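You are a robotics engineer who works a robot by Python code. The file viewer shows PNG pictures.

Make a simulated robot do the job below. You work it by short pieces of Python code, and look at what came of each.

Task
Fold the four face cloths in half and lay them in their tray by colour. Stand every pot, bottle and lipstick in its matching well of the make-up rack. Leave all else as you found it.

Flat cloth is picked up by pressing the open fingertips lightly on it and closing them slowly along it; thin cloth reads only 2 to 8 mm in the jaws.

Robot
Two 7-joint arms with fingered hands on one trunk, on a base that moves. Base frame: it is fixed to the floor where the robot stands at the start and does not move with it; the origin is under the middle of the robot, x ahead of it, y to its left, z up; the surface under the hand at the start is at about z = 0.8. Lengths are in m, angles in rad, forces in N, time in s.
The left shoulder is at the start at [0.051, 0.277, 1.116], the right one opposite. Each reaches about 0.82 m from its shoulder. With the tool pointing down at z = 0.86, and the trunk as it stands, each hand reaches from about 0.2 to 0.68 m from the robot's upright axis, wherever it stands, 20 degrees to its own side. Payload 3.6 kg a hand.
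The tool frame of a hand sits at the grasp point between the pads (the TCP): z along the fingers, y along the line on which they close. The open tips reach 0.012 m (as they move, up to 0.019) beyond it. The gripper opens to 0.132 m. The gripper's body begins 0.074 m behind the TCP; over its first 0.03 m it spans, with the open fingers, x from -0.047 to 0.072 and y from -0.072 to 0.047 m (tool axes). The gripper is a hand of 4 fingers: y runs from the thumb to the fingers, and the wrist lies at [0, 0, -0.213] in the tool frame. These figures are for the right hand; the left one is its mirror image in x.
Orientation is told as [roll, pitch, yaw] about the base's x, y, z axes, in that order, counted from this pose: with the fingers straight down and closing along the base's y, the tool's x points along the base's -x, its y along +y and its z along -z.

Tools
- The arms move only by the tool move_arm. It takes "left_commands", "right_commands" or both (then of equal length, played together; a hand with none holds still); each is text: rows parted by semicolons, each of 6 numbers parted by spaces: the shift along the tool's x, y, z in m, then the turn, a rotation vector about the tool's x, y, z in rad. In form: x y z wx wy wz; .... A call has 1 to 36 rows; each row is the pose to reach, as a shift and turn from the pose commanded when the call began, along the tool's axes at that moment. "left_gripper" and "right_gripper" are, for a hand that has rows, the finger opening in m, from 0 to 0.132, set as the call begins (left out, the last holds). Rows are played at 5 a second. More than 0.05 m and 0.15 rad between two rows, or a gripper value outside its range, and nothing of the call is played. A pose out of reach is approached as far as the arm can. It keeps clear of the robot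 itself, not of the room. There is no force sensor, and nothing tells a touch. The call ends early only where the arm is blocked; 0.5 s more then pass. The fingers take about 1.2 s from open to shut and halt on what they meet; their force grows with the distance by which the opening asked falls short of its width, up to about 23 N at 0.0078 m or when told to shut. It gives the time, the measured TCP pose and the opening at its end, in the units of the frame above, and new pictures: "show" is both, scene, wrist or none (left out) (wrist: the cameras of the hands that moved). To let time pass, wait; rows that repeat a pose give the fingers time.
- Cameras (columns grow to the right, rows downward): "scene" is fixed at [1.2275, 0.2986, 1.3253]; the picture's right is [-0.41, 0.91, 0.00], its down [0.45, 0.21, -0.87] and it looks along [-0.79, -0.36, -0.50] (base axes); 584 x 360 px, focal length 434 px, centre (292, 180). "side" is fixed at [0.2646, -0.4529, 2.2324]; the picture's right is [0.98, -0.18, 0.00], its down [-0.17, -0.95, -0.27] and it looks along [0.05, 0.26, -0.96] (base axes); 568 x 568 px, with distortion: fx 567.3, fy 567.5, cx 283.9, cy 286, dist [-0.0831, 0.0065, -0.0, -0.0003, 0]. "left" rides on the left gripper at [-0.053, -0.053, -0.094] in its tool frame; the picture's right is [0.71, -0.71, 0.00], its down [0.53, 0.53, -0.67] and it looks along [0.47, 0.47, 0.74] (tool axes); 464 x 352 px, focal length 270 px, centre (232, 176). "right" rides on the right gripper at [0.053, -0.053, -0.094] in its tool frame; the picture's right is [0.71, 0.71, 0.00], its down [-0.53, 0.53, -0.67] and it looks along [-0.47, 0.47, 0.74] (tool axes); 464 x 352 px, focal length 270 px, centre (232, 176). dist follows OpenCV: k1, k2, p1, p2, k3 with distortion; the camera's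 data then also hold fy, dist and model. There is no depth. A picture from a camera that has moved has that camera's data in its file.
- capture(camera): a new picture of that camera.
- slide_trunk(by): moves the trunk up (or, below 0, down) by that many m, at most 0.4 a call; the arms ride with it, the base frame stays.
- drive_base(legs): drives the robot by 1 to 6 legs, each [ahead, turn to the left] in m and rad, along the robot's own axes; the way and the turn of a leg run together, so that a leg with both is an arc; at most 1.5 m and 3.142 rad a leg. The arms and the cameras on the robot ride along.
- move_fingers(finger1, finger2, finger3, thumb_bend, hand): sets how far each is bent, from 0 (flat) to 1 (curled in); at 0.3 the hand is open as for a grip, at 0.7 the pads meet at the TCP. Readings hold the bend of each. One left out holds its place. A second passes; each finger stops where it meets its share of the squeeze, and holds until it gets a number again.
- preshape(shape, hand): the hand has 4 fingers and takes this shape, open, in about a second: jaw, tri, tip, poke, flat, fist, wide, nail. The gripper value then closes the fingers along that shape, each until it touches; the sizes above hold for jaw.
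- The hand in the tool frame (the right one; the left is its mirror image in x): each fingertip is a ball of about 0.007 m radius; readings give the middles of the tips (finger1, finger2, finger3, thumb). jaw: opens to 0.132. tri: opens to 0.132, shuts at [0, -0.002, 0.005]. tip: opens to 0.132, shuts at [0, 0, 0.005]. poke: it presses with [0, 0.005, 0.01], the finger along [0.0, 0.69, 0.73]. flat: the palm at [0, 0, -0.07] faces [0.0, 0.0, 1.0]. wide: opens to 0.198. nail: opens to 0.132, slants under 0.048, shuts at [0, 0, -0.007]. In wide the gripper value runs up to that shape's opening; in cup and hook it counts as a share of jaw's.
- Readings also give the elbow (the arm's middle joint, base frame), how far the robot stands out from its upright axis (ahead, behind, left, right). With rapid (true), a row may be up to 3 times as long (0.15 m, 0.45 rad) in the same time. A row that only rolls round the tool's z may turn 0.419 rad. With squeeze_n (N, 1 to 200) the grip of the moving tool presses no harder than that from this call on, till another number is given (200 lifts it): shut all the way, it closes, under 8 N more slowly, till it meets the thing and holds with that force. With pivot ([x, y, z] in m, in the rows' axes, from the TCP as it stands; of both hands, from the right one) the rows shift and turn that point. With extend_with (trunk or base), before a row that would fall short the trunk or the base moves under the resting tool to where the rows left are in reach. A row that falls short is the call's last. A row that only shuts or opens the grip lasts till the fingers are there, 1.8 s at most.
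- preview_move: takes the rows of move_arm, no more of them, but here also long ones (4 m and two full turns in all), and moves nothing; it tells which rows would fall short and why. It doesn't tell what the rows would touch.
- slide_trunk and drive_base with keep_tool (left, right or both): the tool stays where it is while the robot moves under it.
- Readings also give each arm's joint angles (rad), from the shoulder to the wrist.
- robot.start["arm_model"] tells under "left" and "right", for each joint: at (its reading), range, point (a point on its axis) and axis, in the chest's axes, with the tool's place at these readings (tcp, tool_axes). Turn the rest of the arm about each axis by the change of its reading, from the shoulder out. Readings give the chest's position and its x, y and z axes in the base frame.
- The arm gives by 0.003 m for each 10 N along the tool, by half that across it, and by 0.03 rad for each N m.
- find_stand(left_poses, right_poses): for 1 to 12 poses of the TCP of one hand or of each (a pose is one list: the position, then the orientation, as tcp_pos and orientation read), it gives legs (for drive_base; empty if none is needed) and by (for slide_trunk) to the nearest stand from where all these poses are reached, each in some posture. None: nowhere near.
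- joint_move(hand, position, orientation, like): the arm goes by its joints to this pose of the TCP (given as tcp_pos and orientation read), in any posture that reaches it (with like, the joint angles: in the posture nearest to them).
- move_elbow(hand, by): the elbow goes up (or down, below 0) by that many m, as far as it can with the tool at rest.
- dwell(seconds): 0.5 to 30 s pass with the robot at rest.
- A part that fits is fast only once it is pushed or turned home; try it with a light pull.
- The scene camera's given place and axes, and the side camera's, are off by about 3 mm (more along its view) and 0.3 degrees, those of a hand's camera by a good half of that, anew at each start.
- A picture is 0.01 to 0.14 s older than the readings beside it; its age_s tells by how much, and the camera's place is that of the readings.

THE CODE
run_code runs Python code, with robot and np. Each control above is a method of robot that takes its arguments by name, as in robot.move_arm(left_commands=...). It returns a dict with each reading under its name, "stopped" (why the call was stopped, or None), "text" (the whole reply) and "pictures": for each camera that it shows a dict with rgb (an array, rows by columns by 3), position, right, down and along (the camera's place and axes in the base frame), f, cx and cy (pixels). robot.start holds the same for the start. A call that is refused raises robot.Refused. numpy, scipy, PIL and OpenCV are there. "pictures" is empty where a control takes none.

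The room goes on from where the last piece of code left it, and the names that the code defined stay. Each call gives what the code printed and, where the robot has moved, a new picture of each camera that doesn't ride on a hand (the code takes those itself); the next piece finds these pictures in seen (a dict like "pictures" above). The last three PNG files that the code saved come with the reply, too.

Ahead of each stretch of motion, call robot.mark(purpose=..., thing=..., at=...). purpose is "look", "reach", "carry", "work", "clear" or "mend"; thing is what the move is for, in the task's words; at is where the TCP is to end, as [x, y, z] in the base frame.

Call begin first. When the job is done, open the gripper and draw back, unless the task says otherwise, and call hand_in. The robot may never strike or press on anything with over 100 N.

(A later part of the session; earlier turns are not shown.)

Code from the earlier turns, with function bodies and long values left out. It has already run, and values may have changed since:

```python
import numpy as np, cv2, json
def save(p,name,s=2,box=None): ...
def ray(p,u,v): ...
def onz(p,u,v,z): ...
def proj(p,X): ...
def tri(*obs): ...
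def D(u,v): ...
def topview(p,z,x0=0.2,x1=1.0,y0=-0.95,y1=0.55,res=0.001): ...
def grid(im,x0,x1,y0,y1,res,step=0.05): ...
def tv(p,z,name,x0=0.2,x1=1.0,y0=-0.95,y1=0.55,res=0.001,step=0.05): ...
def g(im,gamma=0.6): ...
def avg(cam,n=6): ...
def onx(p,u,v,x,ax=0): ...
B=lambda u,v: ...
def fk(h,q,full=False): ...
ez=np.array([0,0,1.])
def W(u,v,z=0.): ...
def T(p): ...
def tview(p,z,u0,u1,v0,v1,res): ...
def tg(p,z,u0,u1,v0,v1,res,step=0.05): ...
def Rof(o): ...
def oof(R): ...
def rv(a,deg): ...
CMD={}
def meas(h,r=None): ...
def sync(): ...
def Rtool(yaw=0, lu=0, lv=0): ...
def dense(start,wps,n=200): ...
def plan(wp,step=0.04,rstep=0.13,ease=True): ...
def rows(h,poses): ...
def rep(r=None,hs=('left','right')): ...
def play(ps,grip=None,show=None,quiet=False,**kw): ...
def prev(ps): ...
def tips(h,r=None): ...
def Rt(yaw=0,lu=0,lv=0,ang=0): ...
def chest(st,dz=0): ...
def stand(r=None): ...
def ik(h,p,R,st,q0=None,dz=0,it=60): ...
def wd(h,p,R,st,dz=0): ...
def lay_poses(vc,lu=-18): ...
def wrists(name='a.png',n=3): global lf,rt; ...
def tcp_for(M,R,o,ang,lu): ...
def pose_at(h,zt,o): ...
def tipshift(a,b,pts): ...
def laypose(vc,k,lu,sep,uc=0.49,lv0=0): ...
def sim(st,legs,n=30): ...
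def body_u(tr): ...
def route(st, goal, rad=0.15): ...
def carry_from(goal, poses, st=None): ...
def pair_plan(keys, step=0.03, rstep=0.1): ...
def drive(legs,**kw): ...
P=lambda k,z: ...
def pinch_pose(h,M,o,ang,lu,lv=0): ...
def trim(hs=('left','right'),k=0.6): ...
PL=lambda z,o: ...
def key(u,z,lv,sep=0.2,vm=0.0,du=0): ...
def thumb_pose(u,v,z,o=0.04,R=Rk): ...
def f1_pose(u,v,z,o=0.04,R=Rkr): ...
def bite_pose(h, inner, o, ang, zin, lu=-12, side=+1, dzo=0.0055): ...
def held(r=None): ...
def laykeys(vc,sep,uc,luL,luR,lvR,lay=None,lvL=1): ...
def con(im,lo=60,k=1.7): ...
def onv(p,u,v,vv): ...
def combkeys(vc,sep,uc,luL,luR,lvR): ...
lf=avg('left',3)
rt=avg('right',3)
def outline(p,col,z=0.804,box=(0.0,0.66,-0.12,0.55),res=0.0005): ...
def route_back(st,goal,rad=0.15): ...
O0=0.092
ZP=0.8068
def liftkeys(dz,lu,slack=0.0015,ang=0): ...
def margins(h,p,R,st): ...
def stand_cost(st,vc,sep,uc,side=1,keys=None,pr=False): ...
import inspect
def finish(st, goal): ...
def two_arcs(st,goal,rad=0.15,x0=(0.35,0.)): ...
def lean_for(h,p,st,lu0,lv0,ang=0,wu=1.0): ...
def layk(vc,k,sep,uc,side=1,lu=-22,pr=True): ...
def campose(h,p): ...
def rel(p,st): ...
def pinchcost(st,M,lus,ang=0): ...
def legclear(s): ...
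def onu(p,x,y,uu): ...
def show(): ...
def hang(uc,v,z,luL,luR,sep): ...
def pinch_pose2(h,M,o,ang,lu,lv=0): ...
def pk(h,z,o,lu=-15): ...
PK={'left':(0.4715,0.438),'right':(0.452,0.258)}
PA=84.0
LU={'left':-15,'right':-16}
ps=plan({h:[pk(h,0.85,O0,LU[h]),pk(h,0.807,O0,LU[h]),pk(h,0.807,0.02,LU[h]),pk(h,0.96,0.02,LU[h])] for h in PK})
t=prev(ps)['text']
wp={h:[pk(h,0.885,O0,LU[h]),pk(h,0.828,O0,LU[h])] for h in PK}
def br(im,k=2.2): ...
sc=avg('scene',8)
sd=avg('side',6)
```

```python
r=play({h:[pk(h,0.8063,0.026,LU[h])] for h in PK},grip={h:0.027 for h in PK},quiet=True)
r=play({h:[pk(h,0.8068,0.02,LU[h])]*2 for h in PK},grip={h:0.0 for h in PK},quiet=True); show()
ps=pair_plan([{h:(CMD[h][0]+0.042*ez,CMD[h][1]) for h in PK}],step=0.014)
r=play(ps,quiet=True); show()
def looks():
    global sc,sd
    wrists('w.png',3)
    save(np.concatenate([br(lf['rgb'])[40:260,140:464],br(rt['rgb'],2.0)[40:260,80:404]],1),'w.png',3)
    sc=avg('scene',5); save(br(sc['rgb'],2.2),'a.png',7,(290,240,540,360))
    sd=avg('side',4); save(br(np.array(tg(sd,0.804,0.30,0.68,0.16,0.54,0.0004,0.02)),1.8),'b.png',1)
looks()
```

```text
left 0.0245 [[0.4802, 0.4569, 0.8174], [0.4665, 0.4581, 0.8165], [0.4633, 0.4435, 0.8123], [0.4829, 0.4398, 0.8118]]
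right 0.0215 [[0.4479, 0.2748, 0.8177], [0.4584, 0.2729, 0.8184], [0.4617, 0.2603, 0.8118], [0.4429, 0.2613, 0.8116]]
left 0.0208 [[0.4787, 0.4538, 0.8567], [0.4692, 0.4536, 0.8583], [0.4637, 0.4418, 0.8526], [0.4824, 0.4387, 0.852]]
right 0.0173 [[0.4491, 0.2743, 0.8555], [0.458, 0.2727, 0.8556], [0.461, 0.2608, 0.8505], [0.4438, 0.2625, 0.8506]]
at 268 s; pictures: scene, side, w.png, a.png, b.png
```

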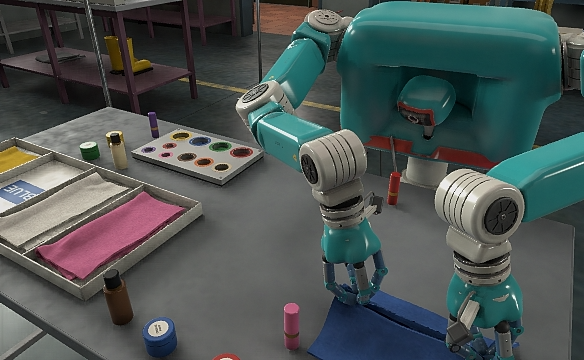

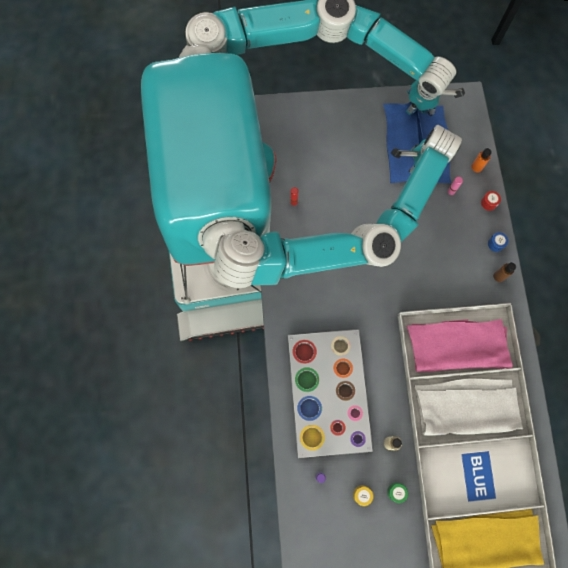

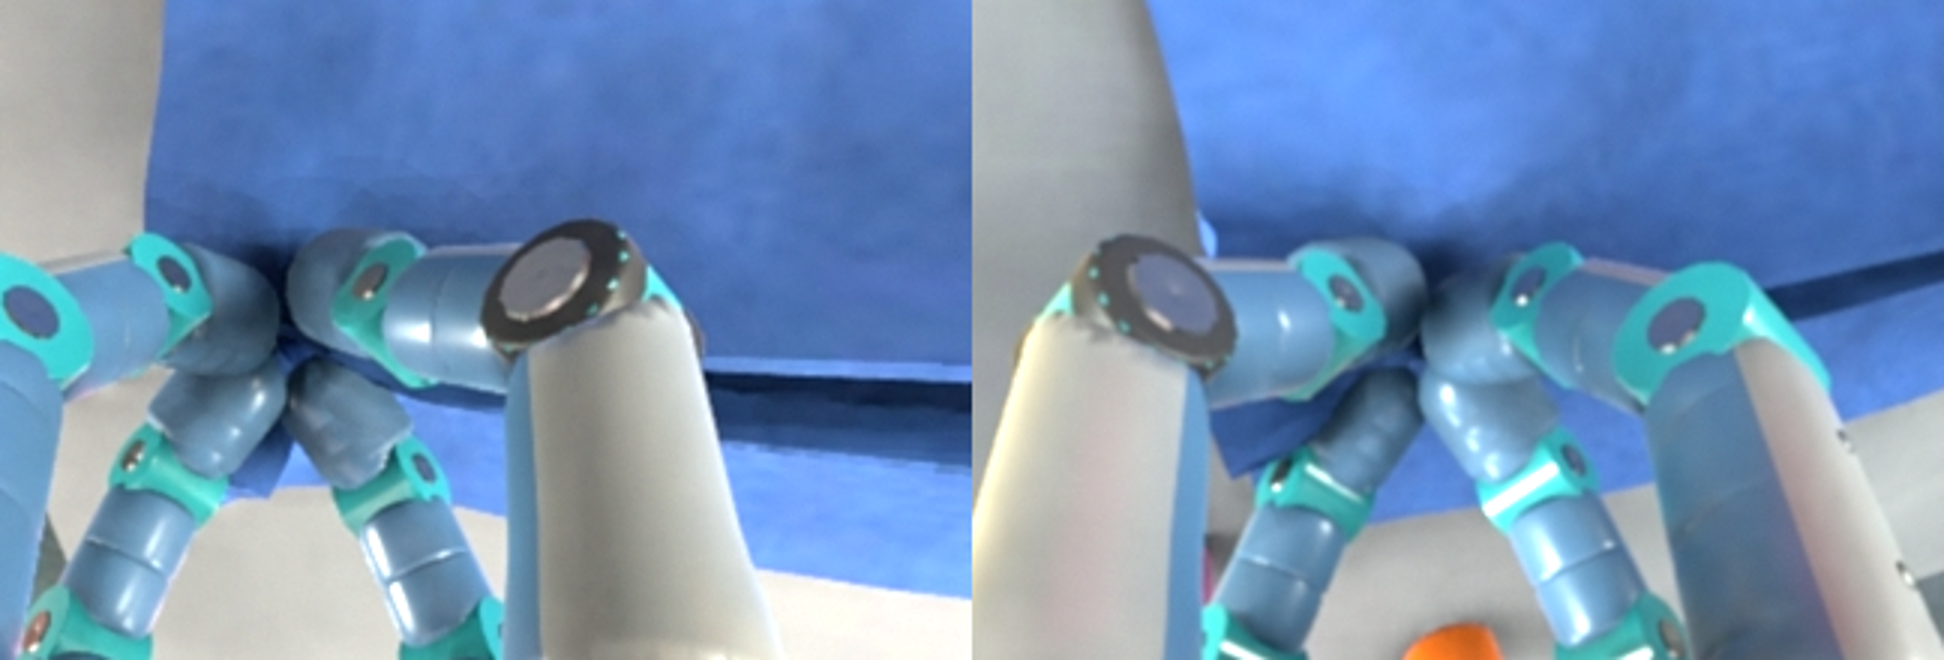

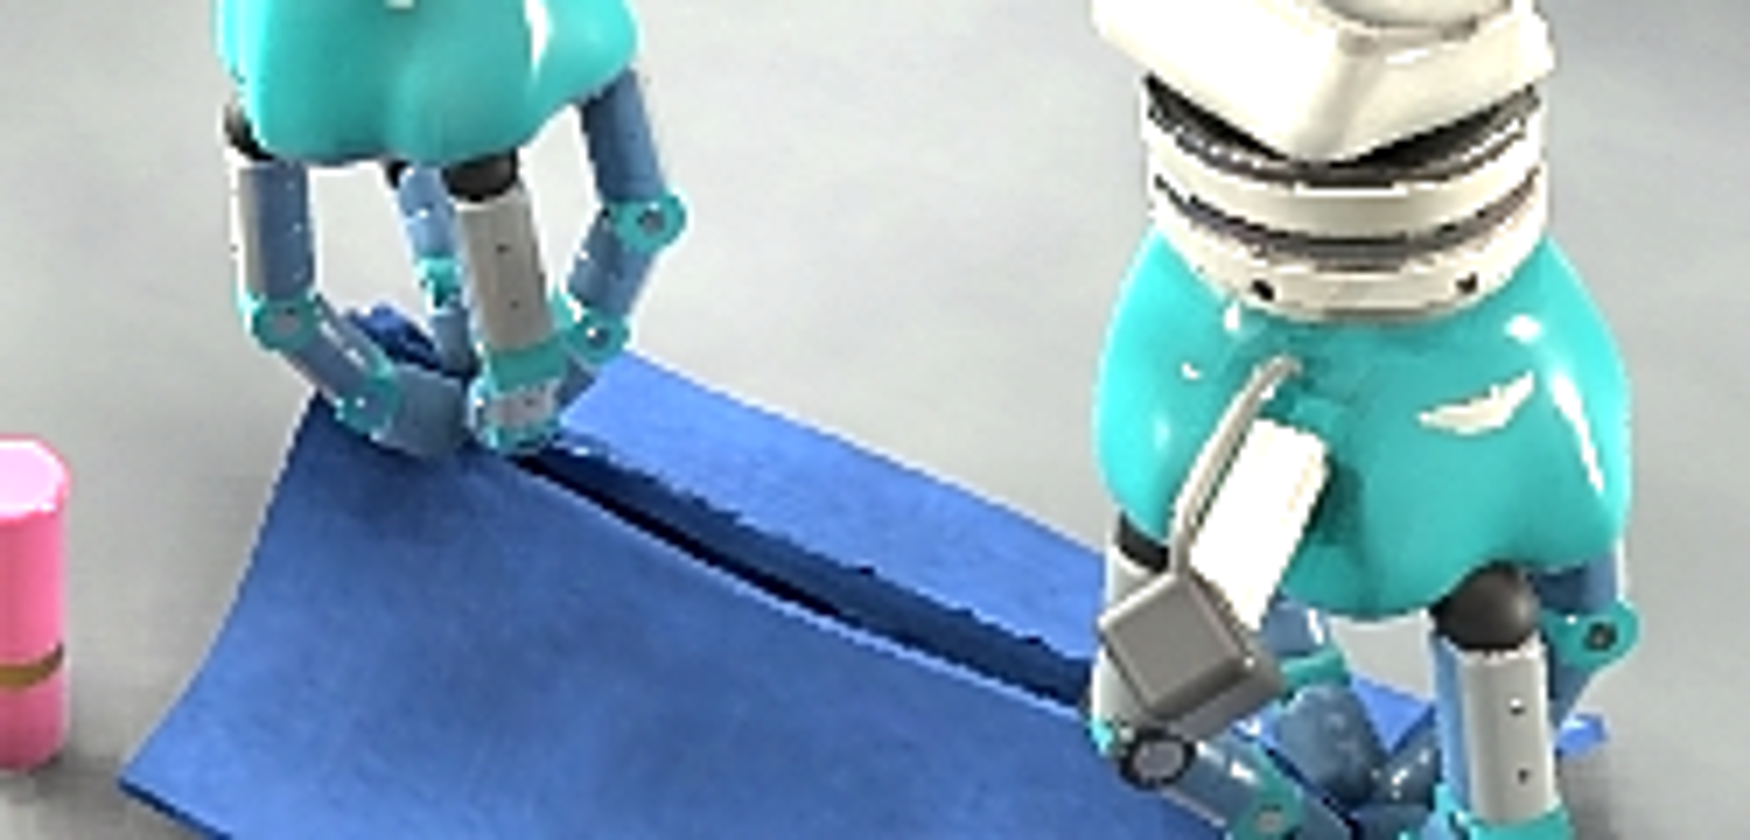

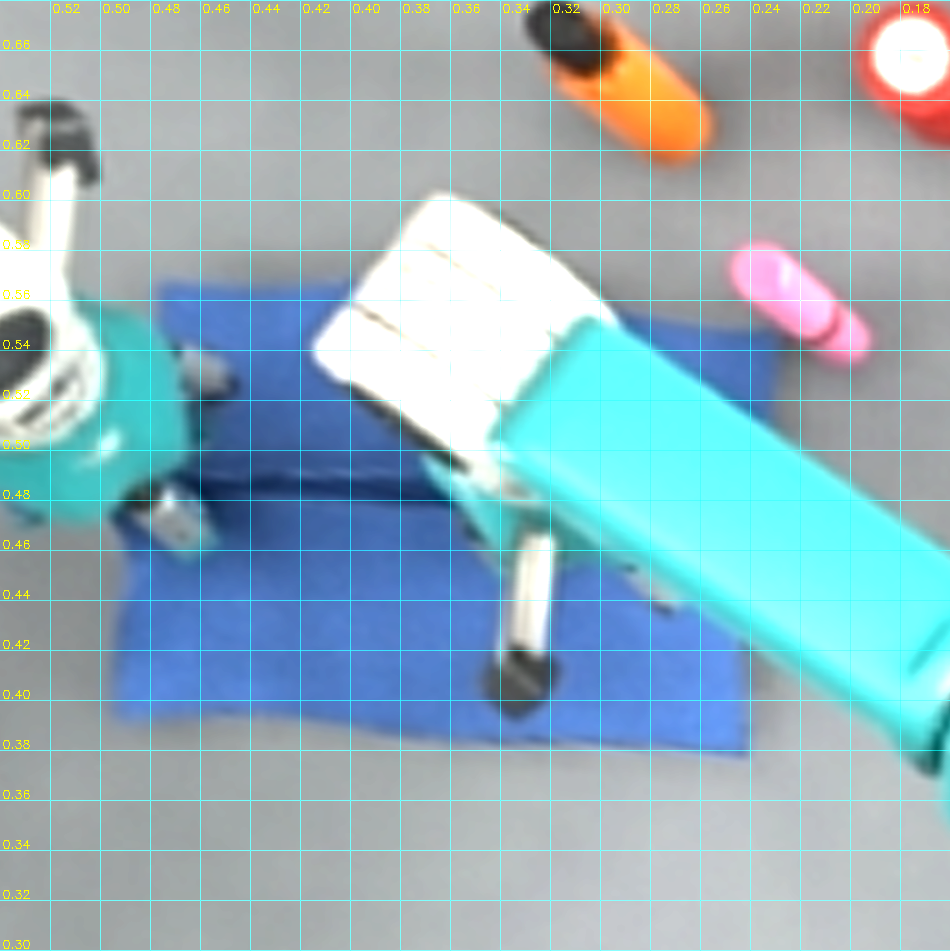

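```python
robot.mark(purpose='mend',thing='blue face cloth',at=W(0.418,0.46,0.82).tolist())
r=play({h:[pk(h,0.838,0.02,LU[h]),pk(h,0.832,0.02,LU[h])] for h in PK},quiet=True)
PK0=dict(PK); PD={'left':(0.416,0.447),'right':(0.402,0.272)}
def pd(h,z,du=0,o=0.04): return pinch_pose2(h,W(PD[h][0]+du,PD[h][1]-du*0.105,z),o,PA,LU[h])
ps=plan({h:[pk(h,0.835,0.03,LU[h]),pk(h,0.862,0.04,LU[h]),pd(h,0.86,0.008),pd(h,0.828)] for h in PK},0.022)
for h in ps: ps[h]=[pk(h,0.832,0.025,LU[h])]+ps[h]
r=play(ps,grip={h:0.04 for h in PK},quiet=True); show(); looks()
```

```text
left 0.0394 [[0.438, 0.4821, 0.8367], [0.3996, 0.4863, 0.8371], [0.3962, 0.4497, 0.8275], [0.4341, 0.4459, 0.8268]]
right 0.0398 [[0.3883, 0.3103, 0.8373], [0.425, 0.3071, 0.8391], [0.4219, 0.2699, 0.827], [0.3828, 0.2751, 0.8277]]
at 271 s; pictures: scene, side, w.png, a.png, b.png
```

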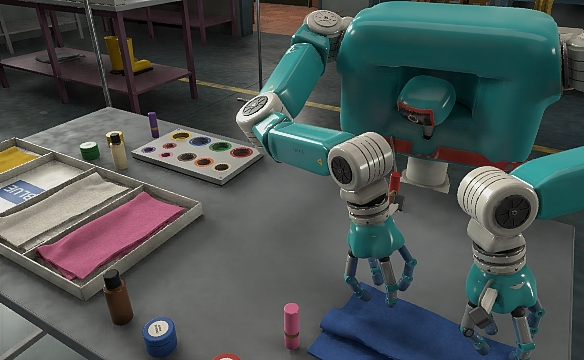

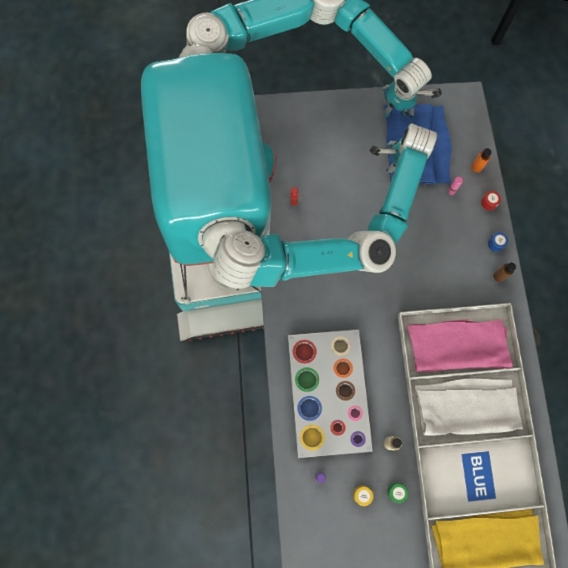

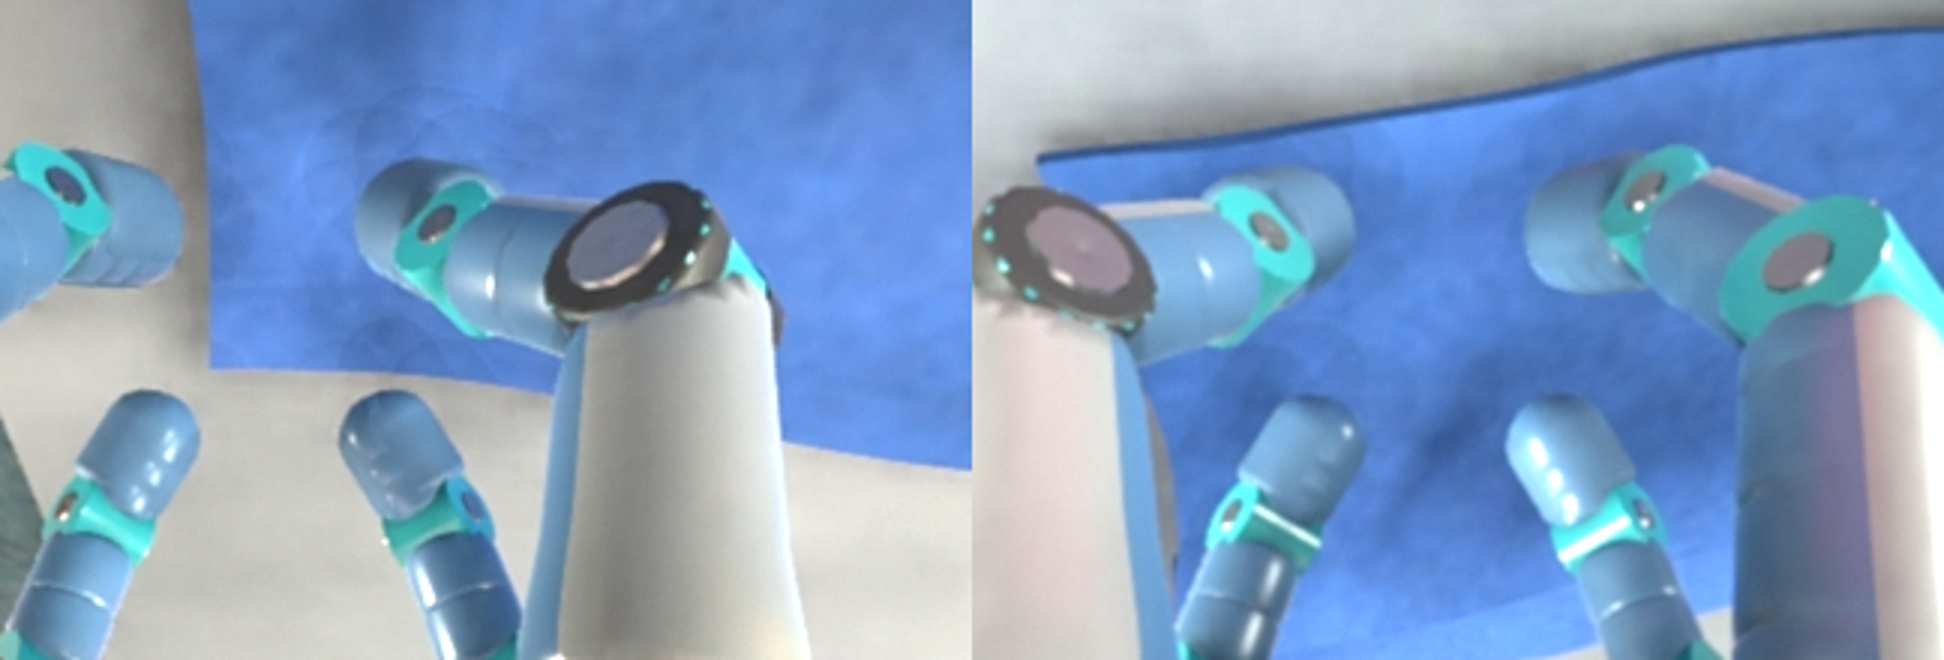

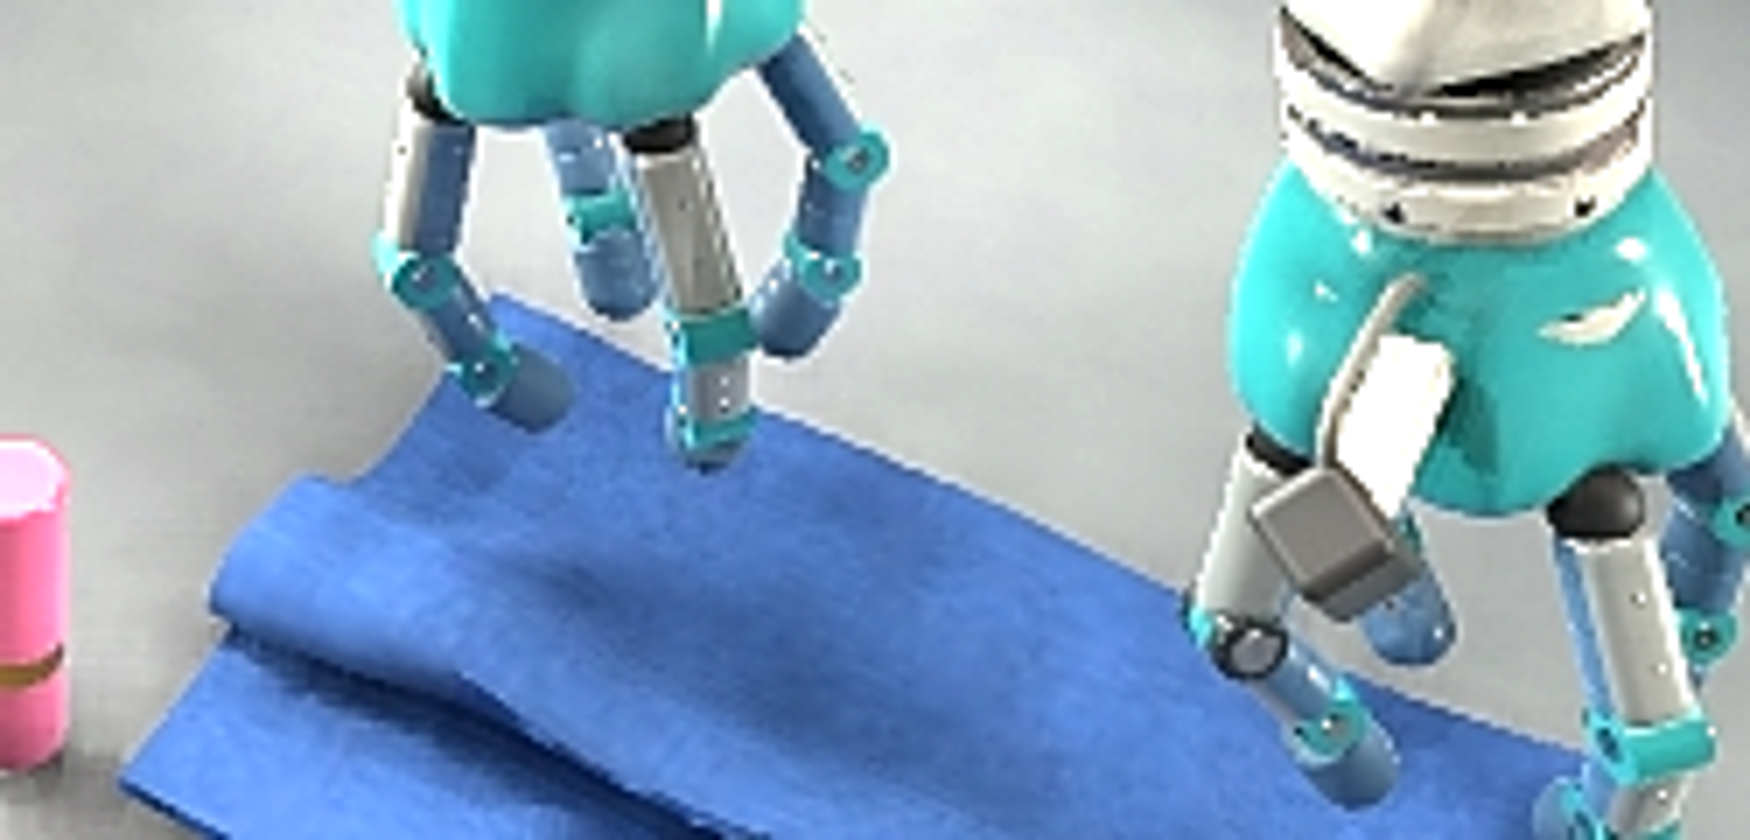

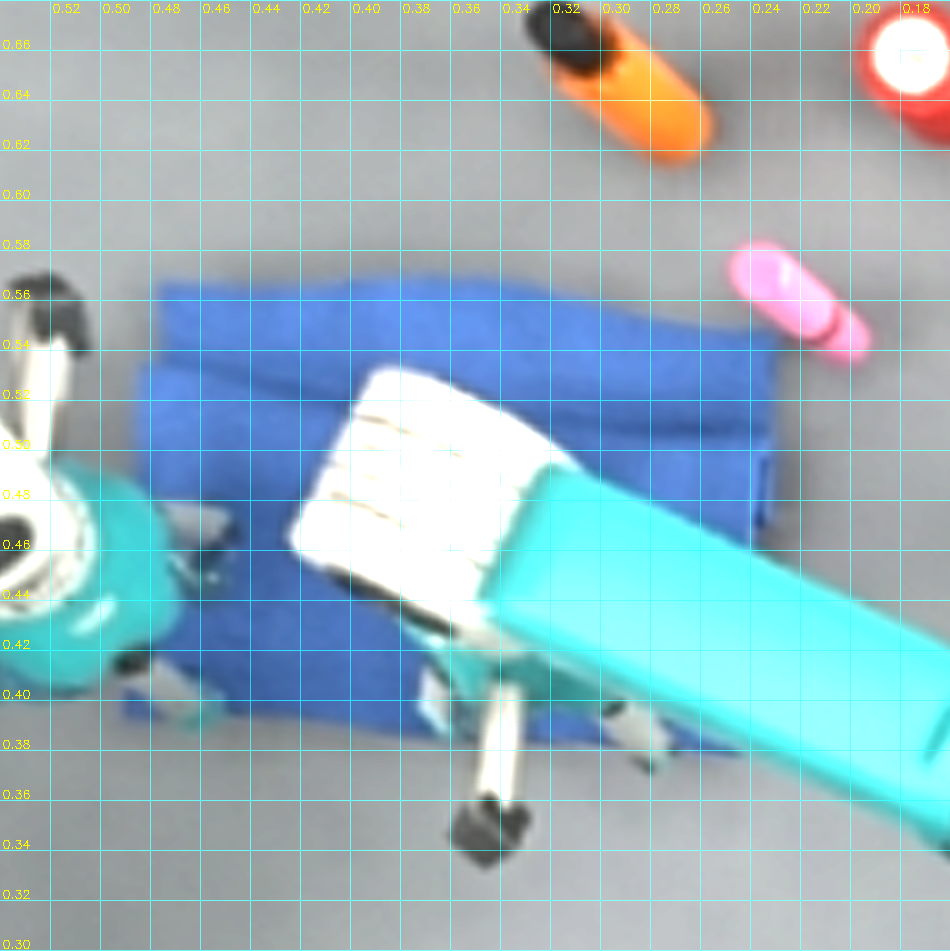

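```python
trim(k=0.4)
PD={'left':(0.417,0.447),'right':(0.404,0.272)}
ps={h:[pd(h,0.817),pd(h,0.8078),pd(h,0.8072,-0.003),pd(h,0.8072,-0.015),pd(h,0.8072,-0.03),pd(h,0.8072,-0.044),pd(h,0.8072,-0.053)] for h in PD}
r=play(ps,quiet=True); show(); looks()
```

```text
left 0.0402 [[0.3893, 0.484, 0.8187], [0.3509, 0.4883, 0.8188], [0.3483, 0.4514, 0.8102], [0.3851, 0.4477, 0.8098]]
right 0.0396 [[0.3389, 0.3135, 0.8184], [0.3755, 0.3104, 0.8205], [0.3725, 0.2731, 0.8085], [0.3349, 0.2787, 0.809]]
at 273 s; pictures: scene, side, w.png, a.png, b.png
```

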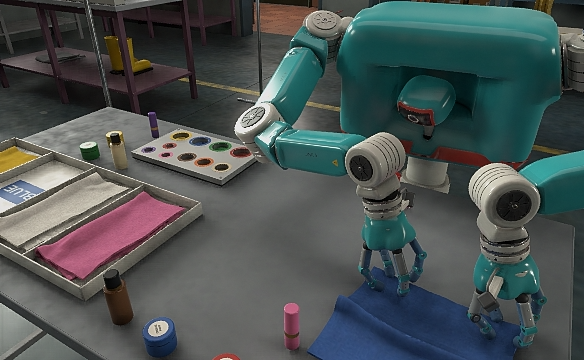

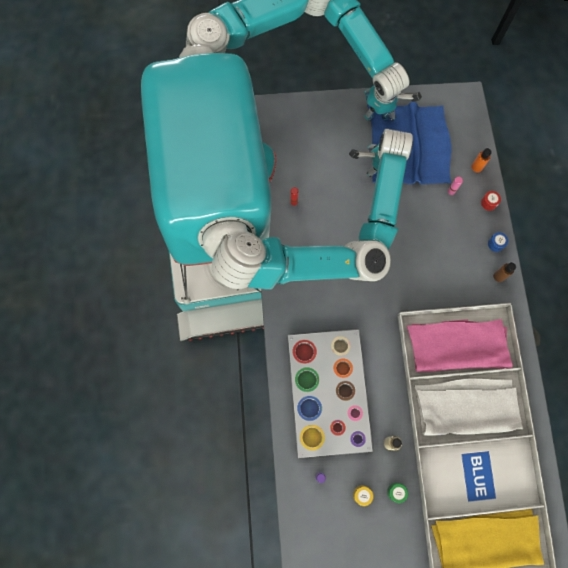

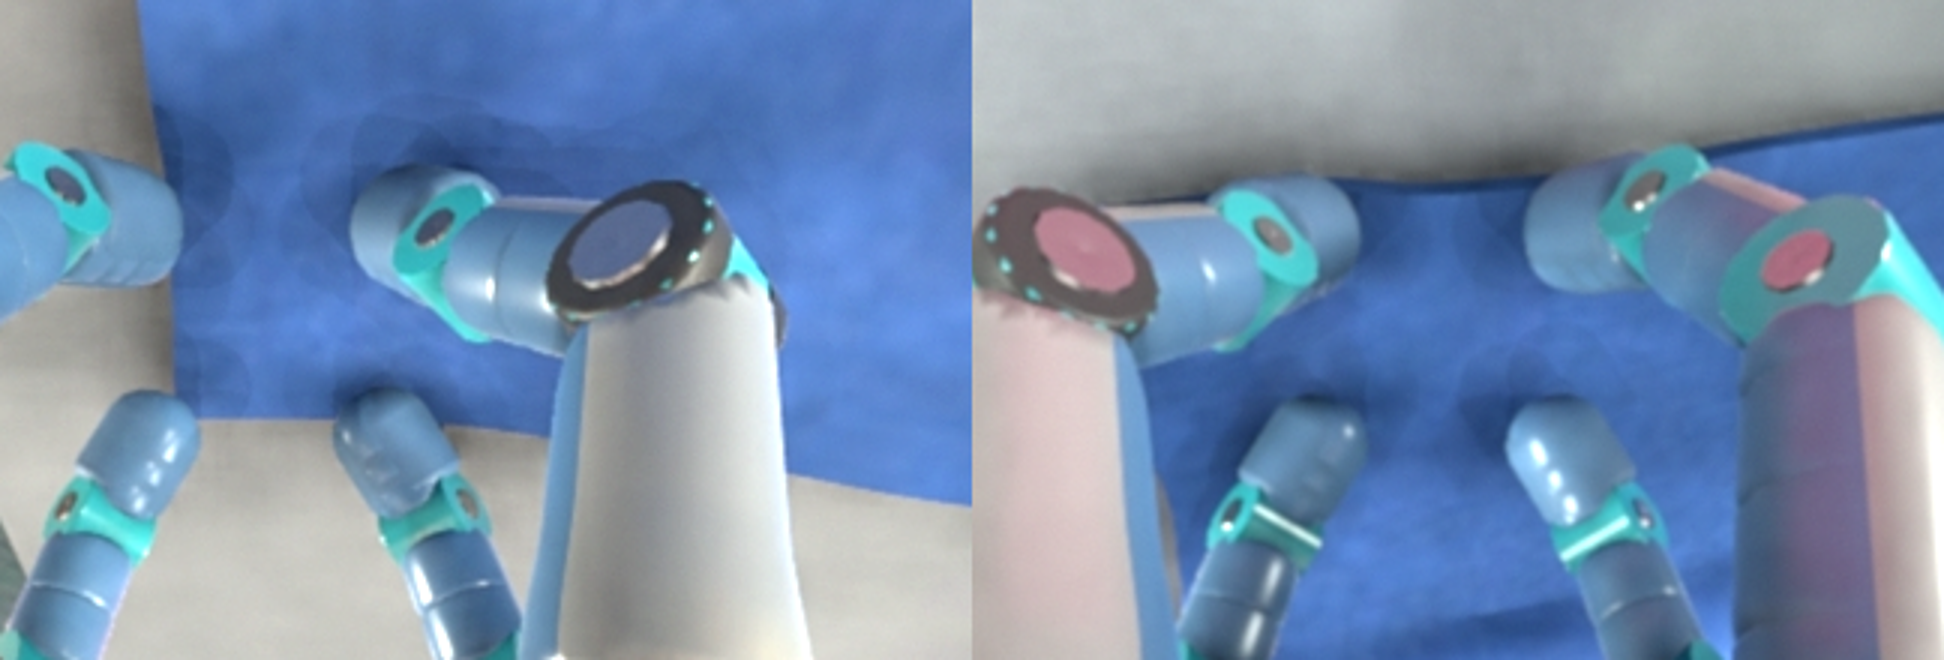

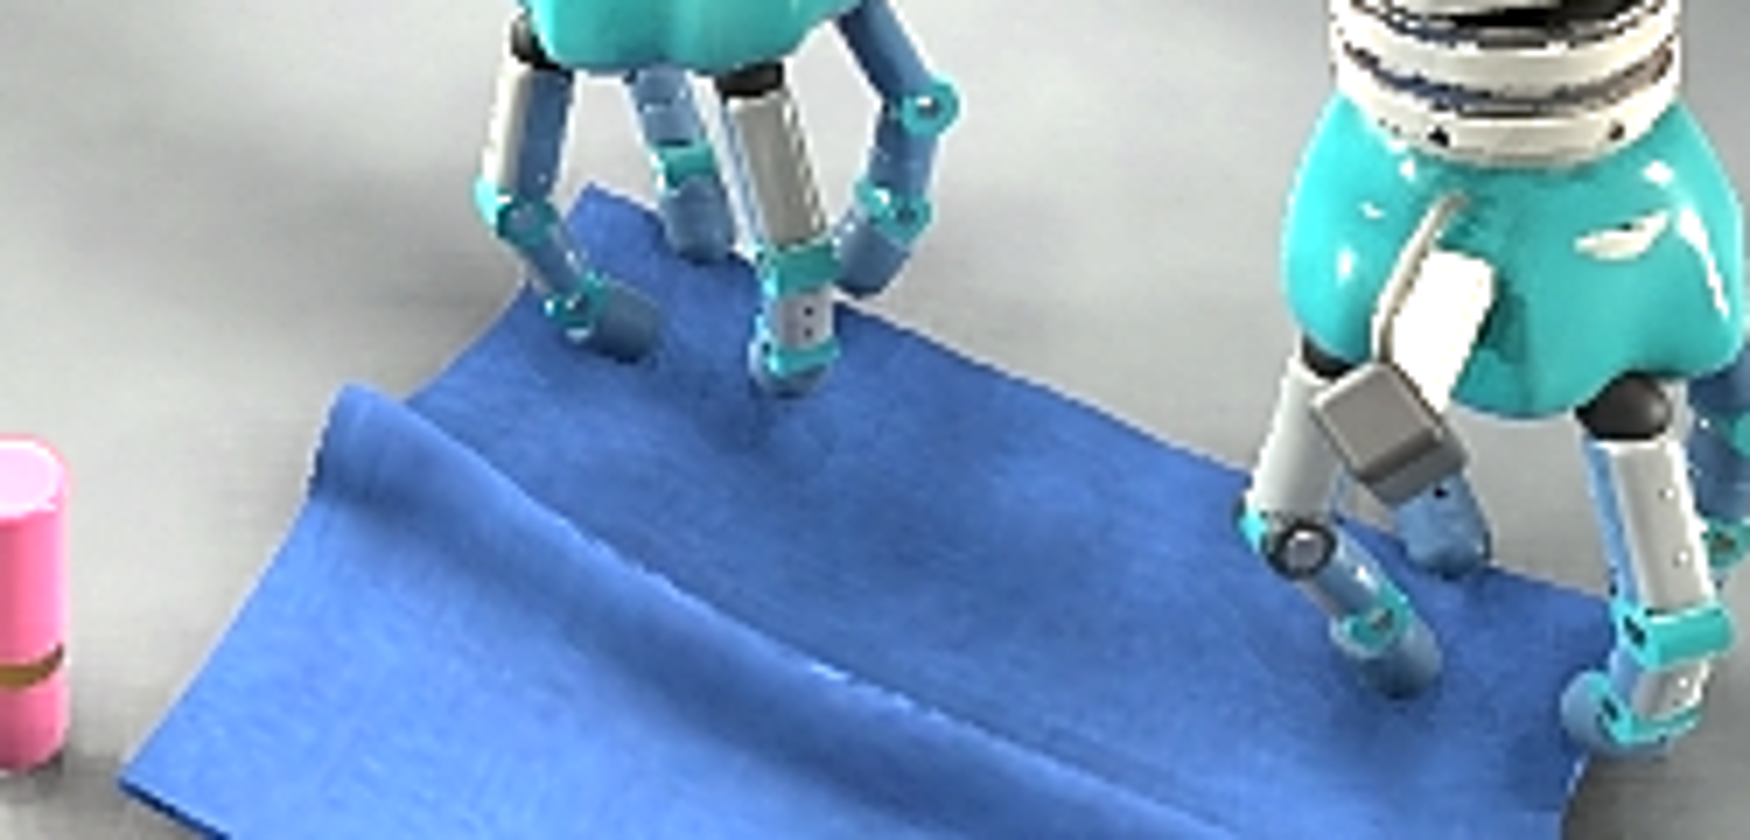

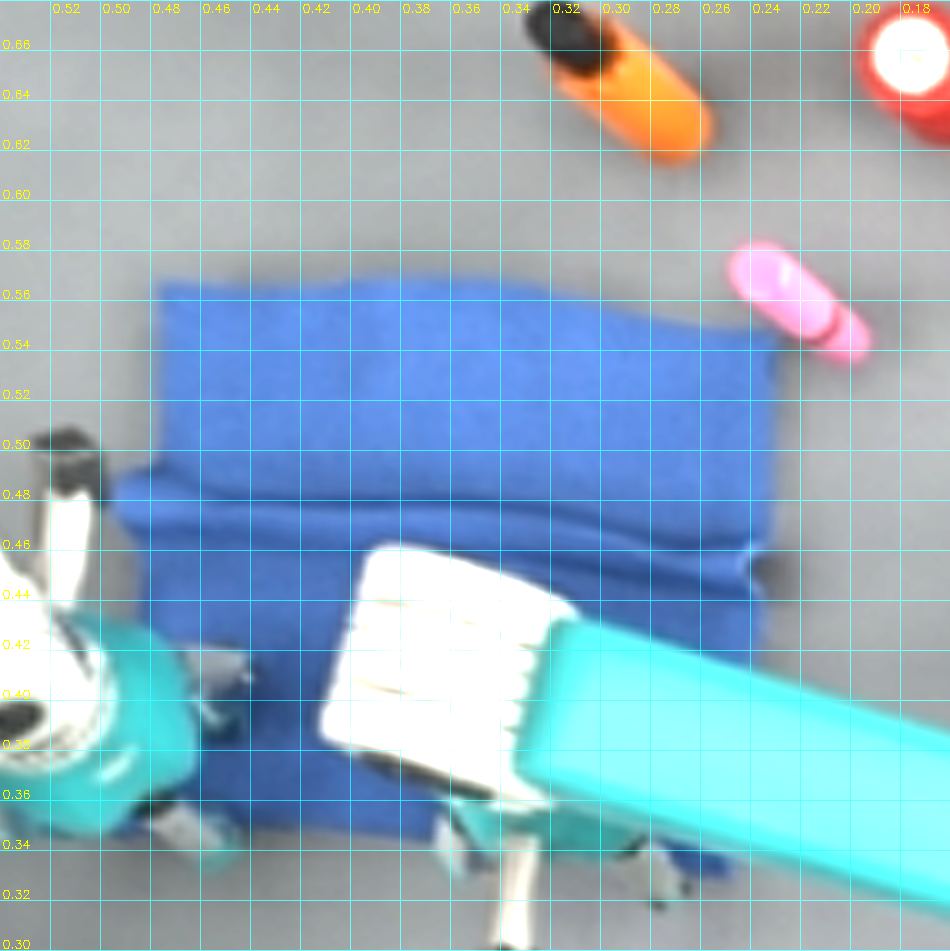

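```python
PK={'left':(0.461,0.436),'right':(0.4435,0.262)}; O1=0.058
robot.mark(purpose='reach',thing='blue face cloth',at=pk('left',0.81,O1,LU['left'])[0].tolist())
ps=plan({h:[pd(h,0.835,-0.05),pinch_pose2(h,W(PK[h][0]-0.035,PK[h][1]+0.004,0.852),O1,PA,LU[h]),pk(h,0.846,O1,LU[h]),pk(h,0.826,O1,LU[h])] for h in PK},0.025)
r=play({h:p[:1] for h,p in ps.items()},quiet=True) if False else None
r=play(ps,grip={h:O1 for h in PK},quiet=True); show(); looks()
```

```text
left 0.0581 [[0.491, 0.4809, 0.838], [0.4402, 0.4869, 0.8377], [0.4362, 0.438, 0.8245], [0.4864, 0.4323, 0.8246]]
right 0.0573 [[0.4244, 0.3136, 0.839], [0.4752, 0.3065, 0.8384], [0.4699, 0.259, 0.8244], [0.4192, 0.2644, 0.8225]]
at 275 s; pictures: scene, side, w.png, a.png, b.png
```

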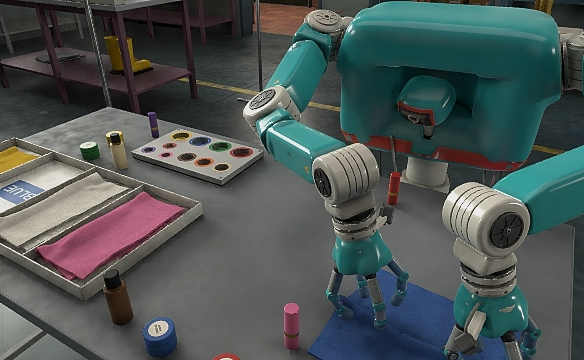

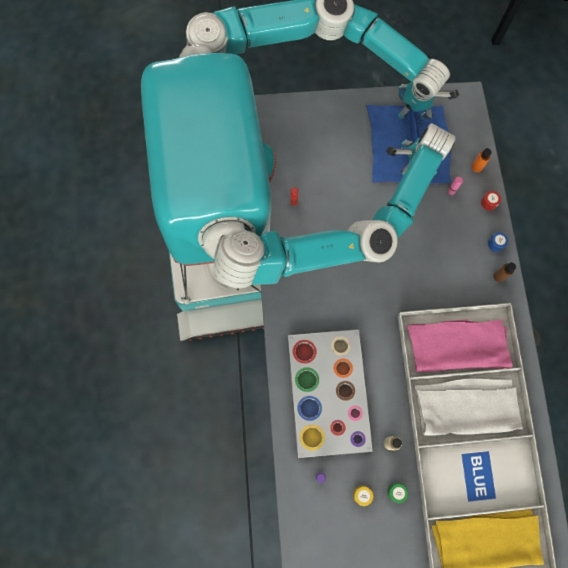

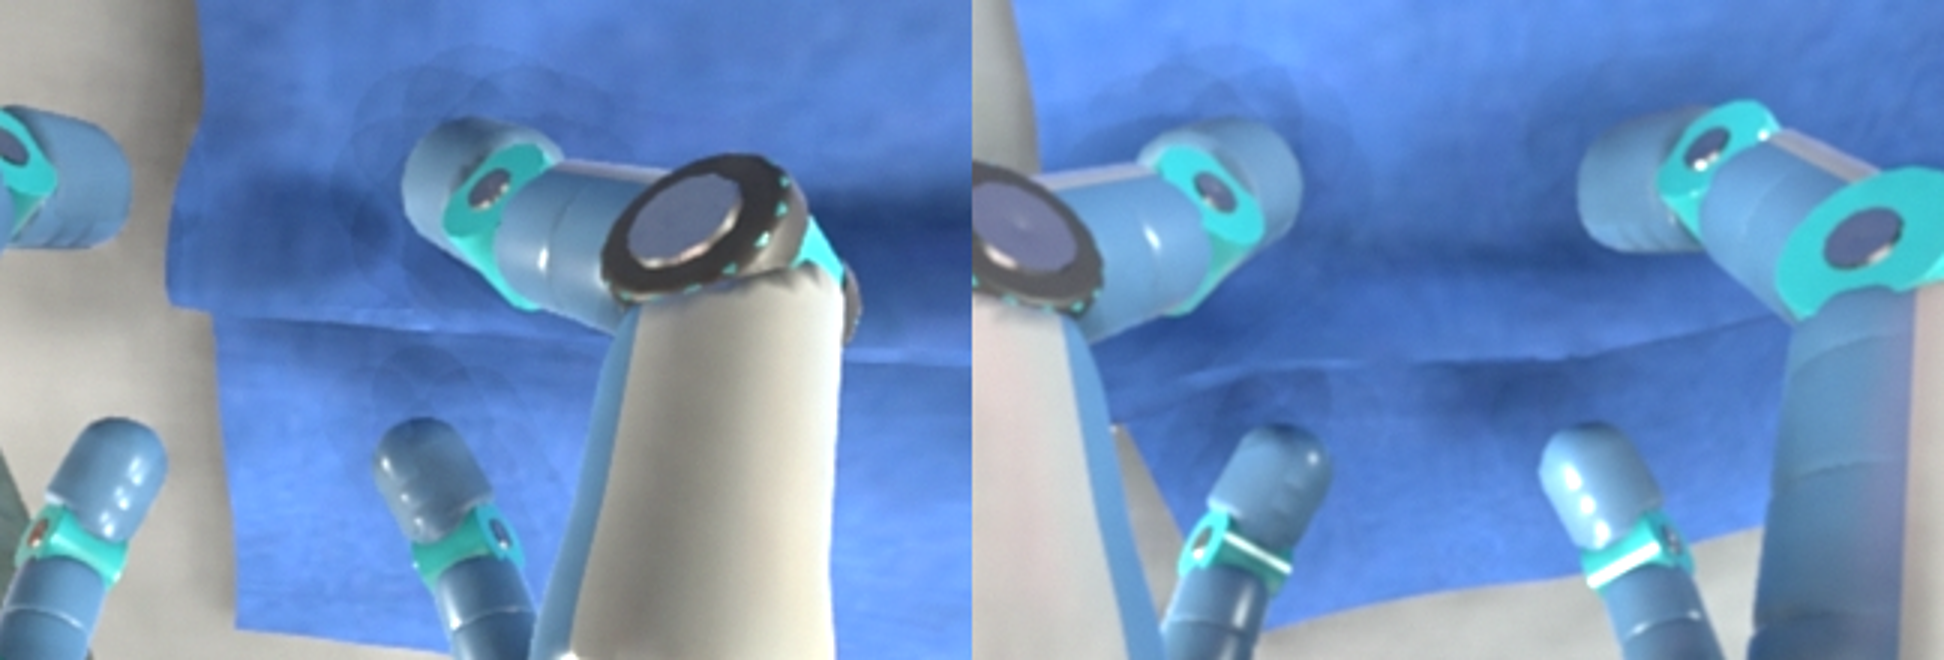

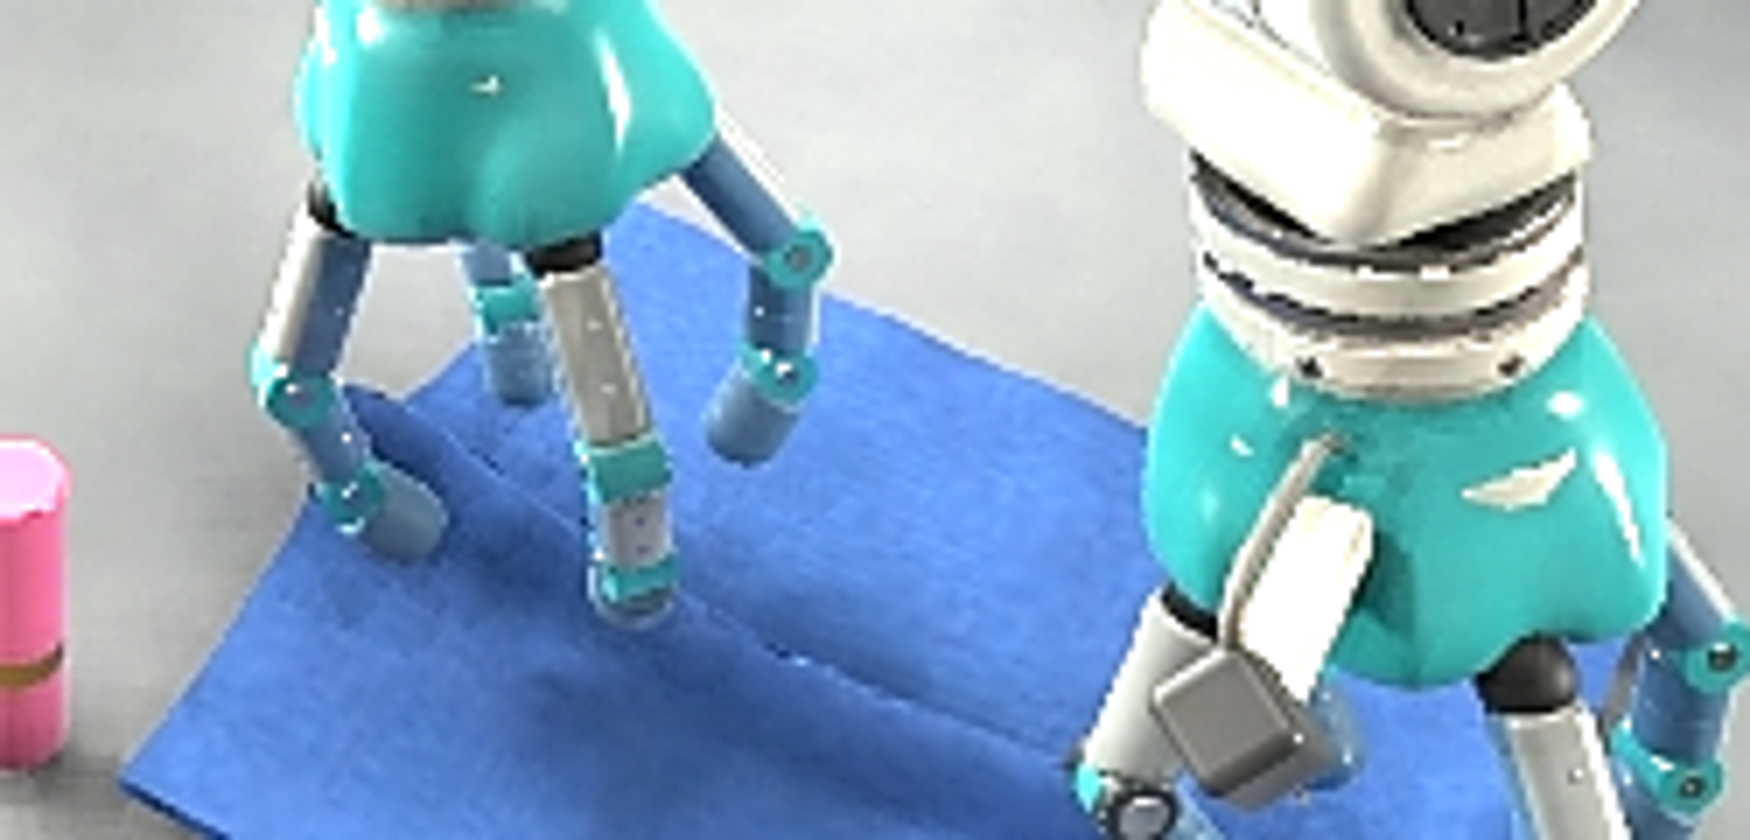

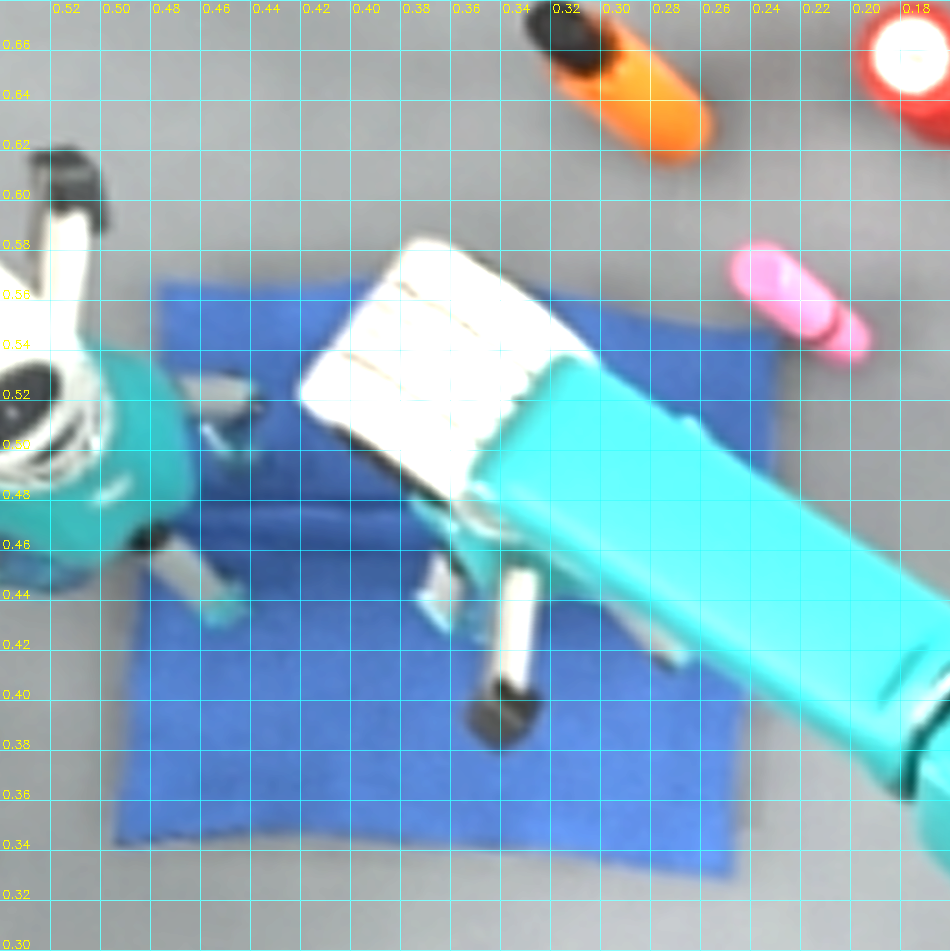

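```python
trim(k=0.5)
PK={'left':(0.460,0.437),'right':(0.443,0.261)}
robot.mark(purpose='work',thing='blue face cloth',at=pk('left',0.807,0.02,LU['left'])[0].tolist())
r=play(plan({h:[pk(h,0.8078,O1,LU[h])] for h in PK},step=0.011),quiet=True); show()
for o,z in ((0.043,0.8075),(0.028,0.8072)):
    r=play({h:[pk(h,z,o,LU[h])] for h in PK},grip={h:o for h in PK},quiet=True); show()
r=play({h:[pk(h,0.8078,0.018,LU[h])]*2 for h in PK},grip={h:0.0 for h in PK},quiet=True); show()
looks()
```

```text
left 0.0581 [[0.4898, 0.4814, 0.8234], [0.439, 0.4876, 0.8228], [0.4355, 0.4394, 0.8102], [0.4851, 0.4328, 0.8101]]
right 0.0575 [[0.423, 0.3133, 0.8253], [0.4738, 0.3062, 0.8246], [0.4686, 0.2587, 0.8107], [0.4178, 0.264, 0.8089]]
left 0.0479 [[0.4836, 0.4728, 0.8201], [0.4427, 0.4778, 0.8207], [0.4381, 0.4361, 0.8093], [0.4806, 0.4324, 0.8098]]
right 0.0464 [[0.4249, 0.3028, 0.8213], [0.4657, 0.3001, 0.8221], [0.4628, 0.2589, 0.8089], [0.4195, 0.2646, 0.8106]]
left 0.0248 [[0.4712, 0.4591, 0.8152], [0.4521, 0.461, 0.8159], [0.4496, 0.4423, 0.8113], [0.4699, 0.4387, 0.8106]]
right 0.0246 [[0.4359, 0.2853, 0.817], [0.4545, 0.2828, 0.8172], [0.4534, 0.2643, 0.8112], [0.4322, 0.2655, 0.8106]]
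left 0.0212 [[0.4692, 0.4553, 0.8145], [0.453, 0.4558, 0.8148], [0.4512, 0.4398, 0.8102], [0.4688, 0.4377, 0.8097]]
right 0.0204 [[0.4361, 0.2793, 0.8166], [0.4511, 0.2768, 0.8166], [0.4492, 0.2632, 0.8125], [0.4341, 0.2649, 0.8123]]
at 278 s; pictures: scene, side, w.png, a.png, b.png
```

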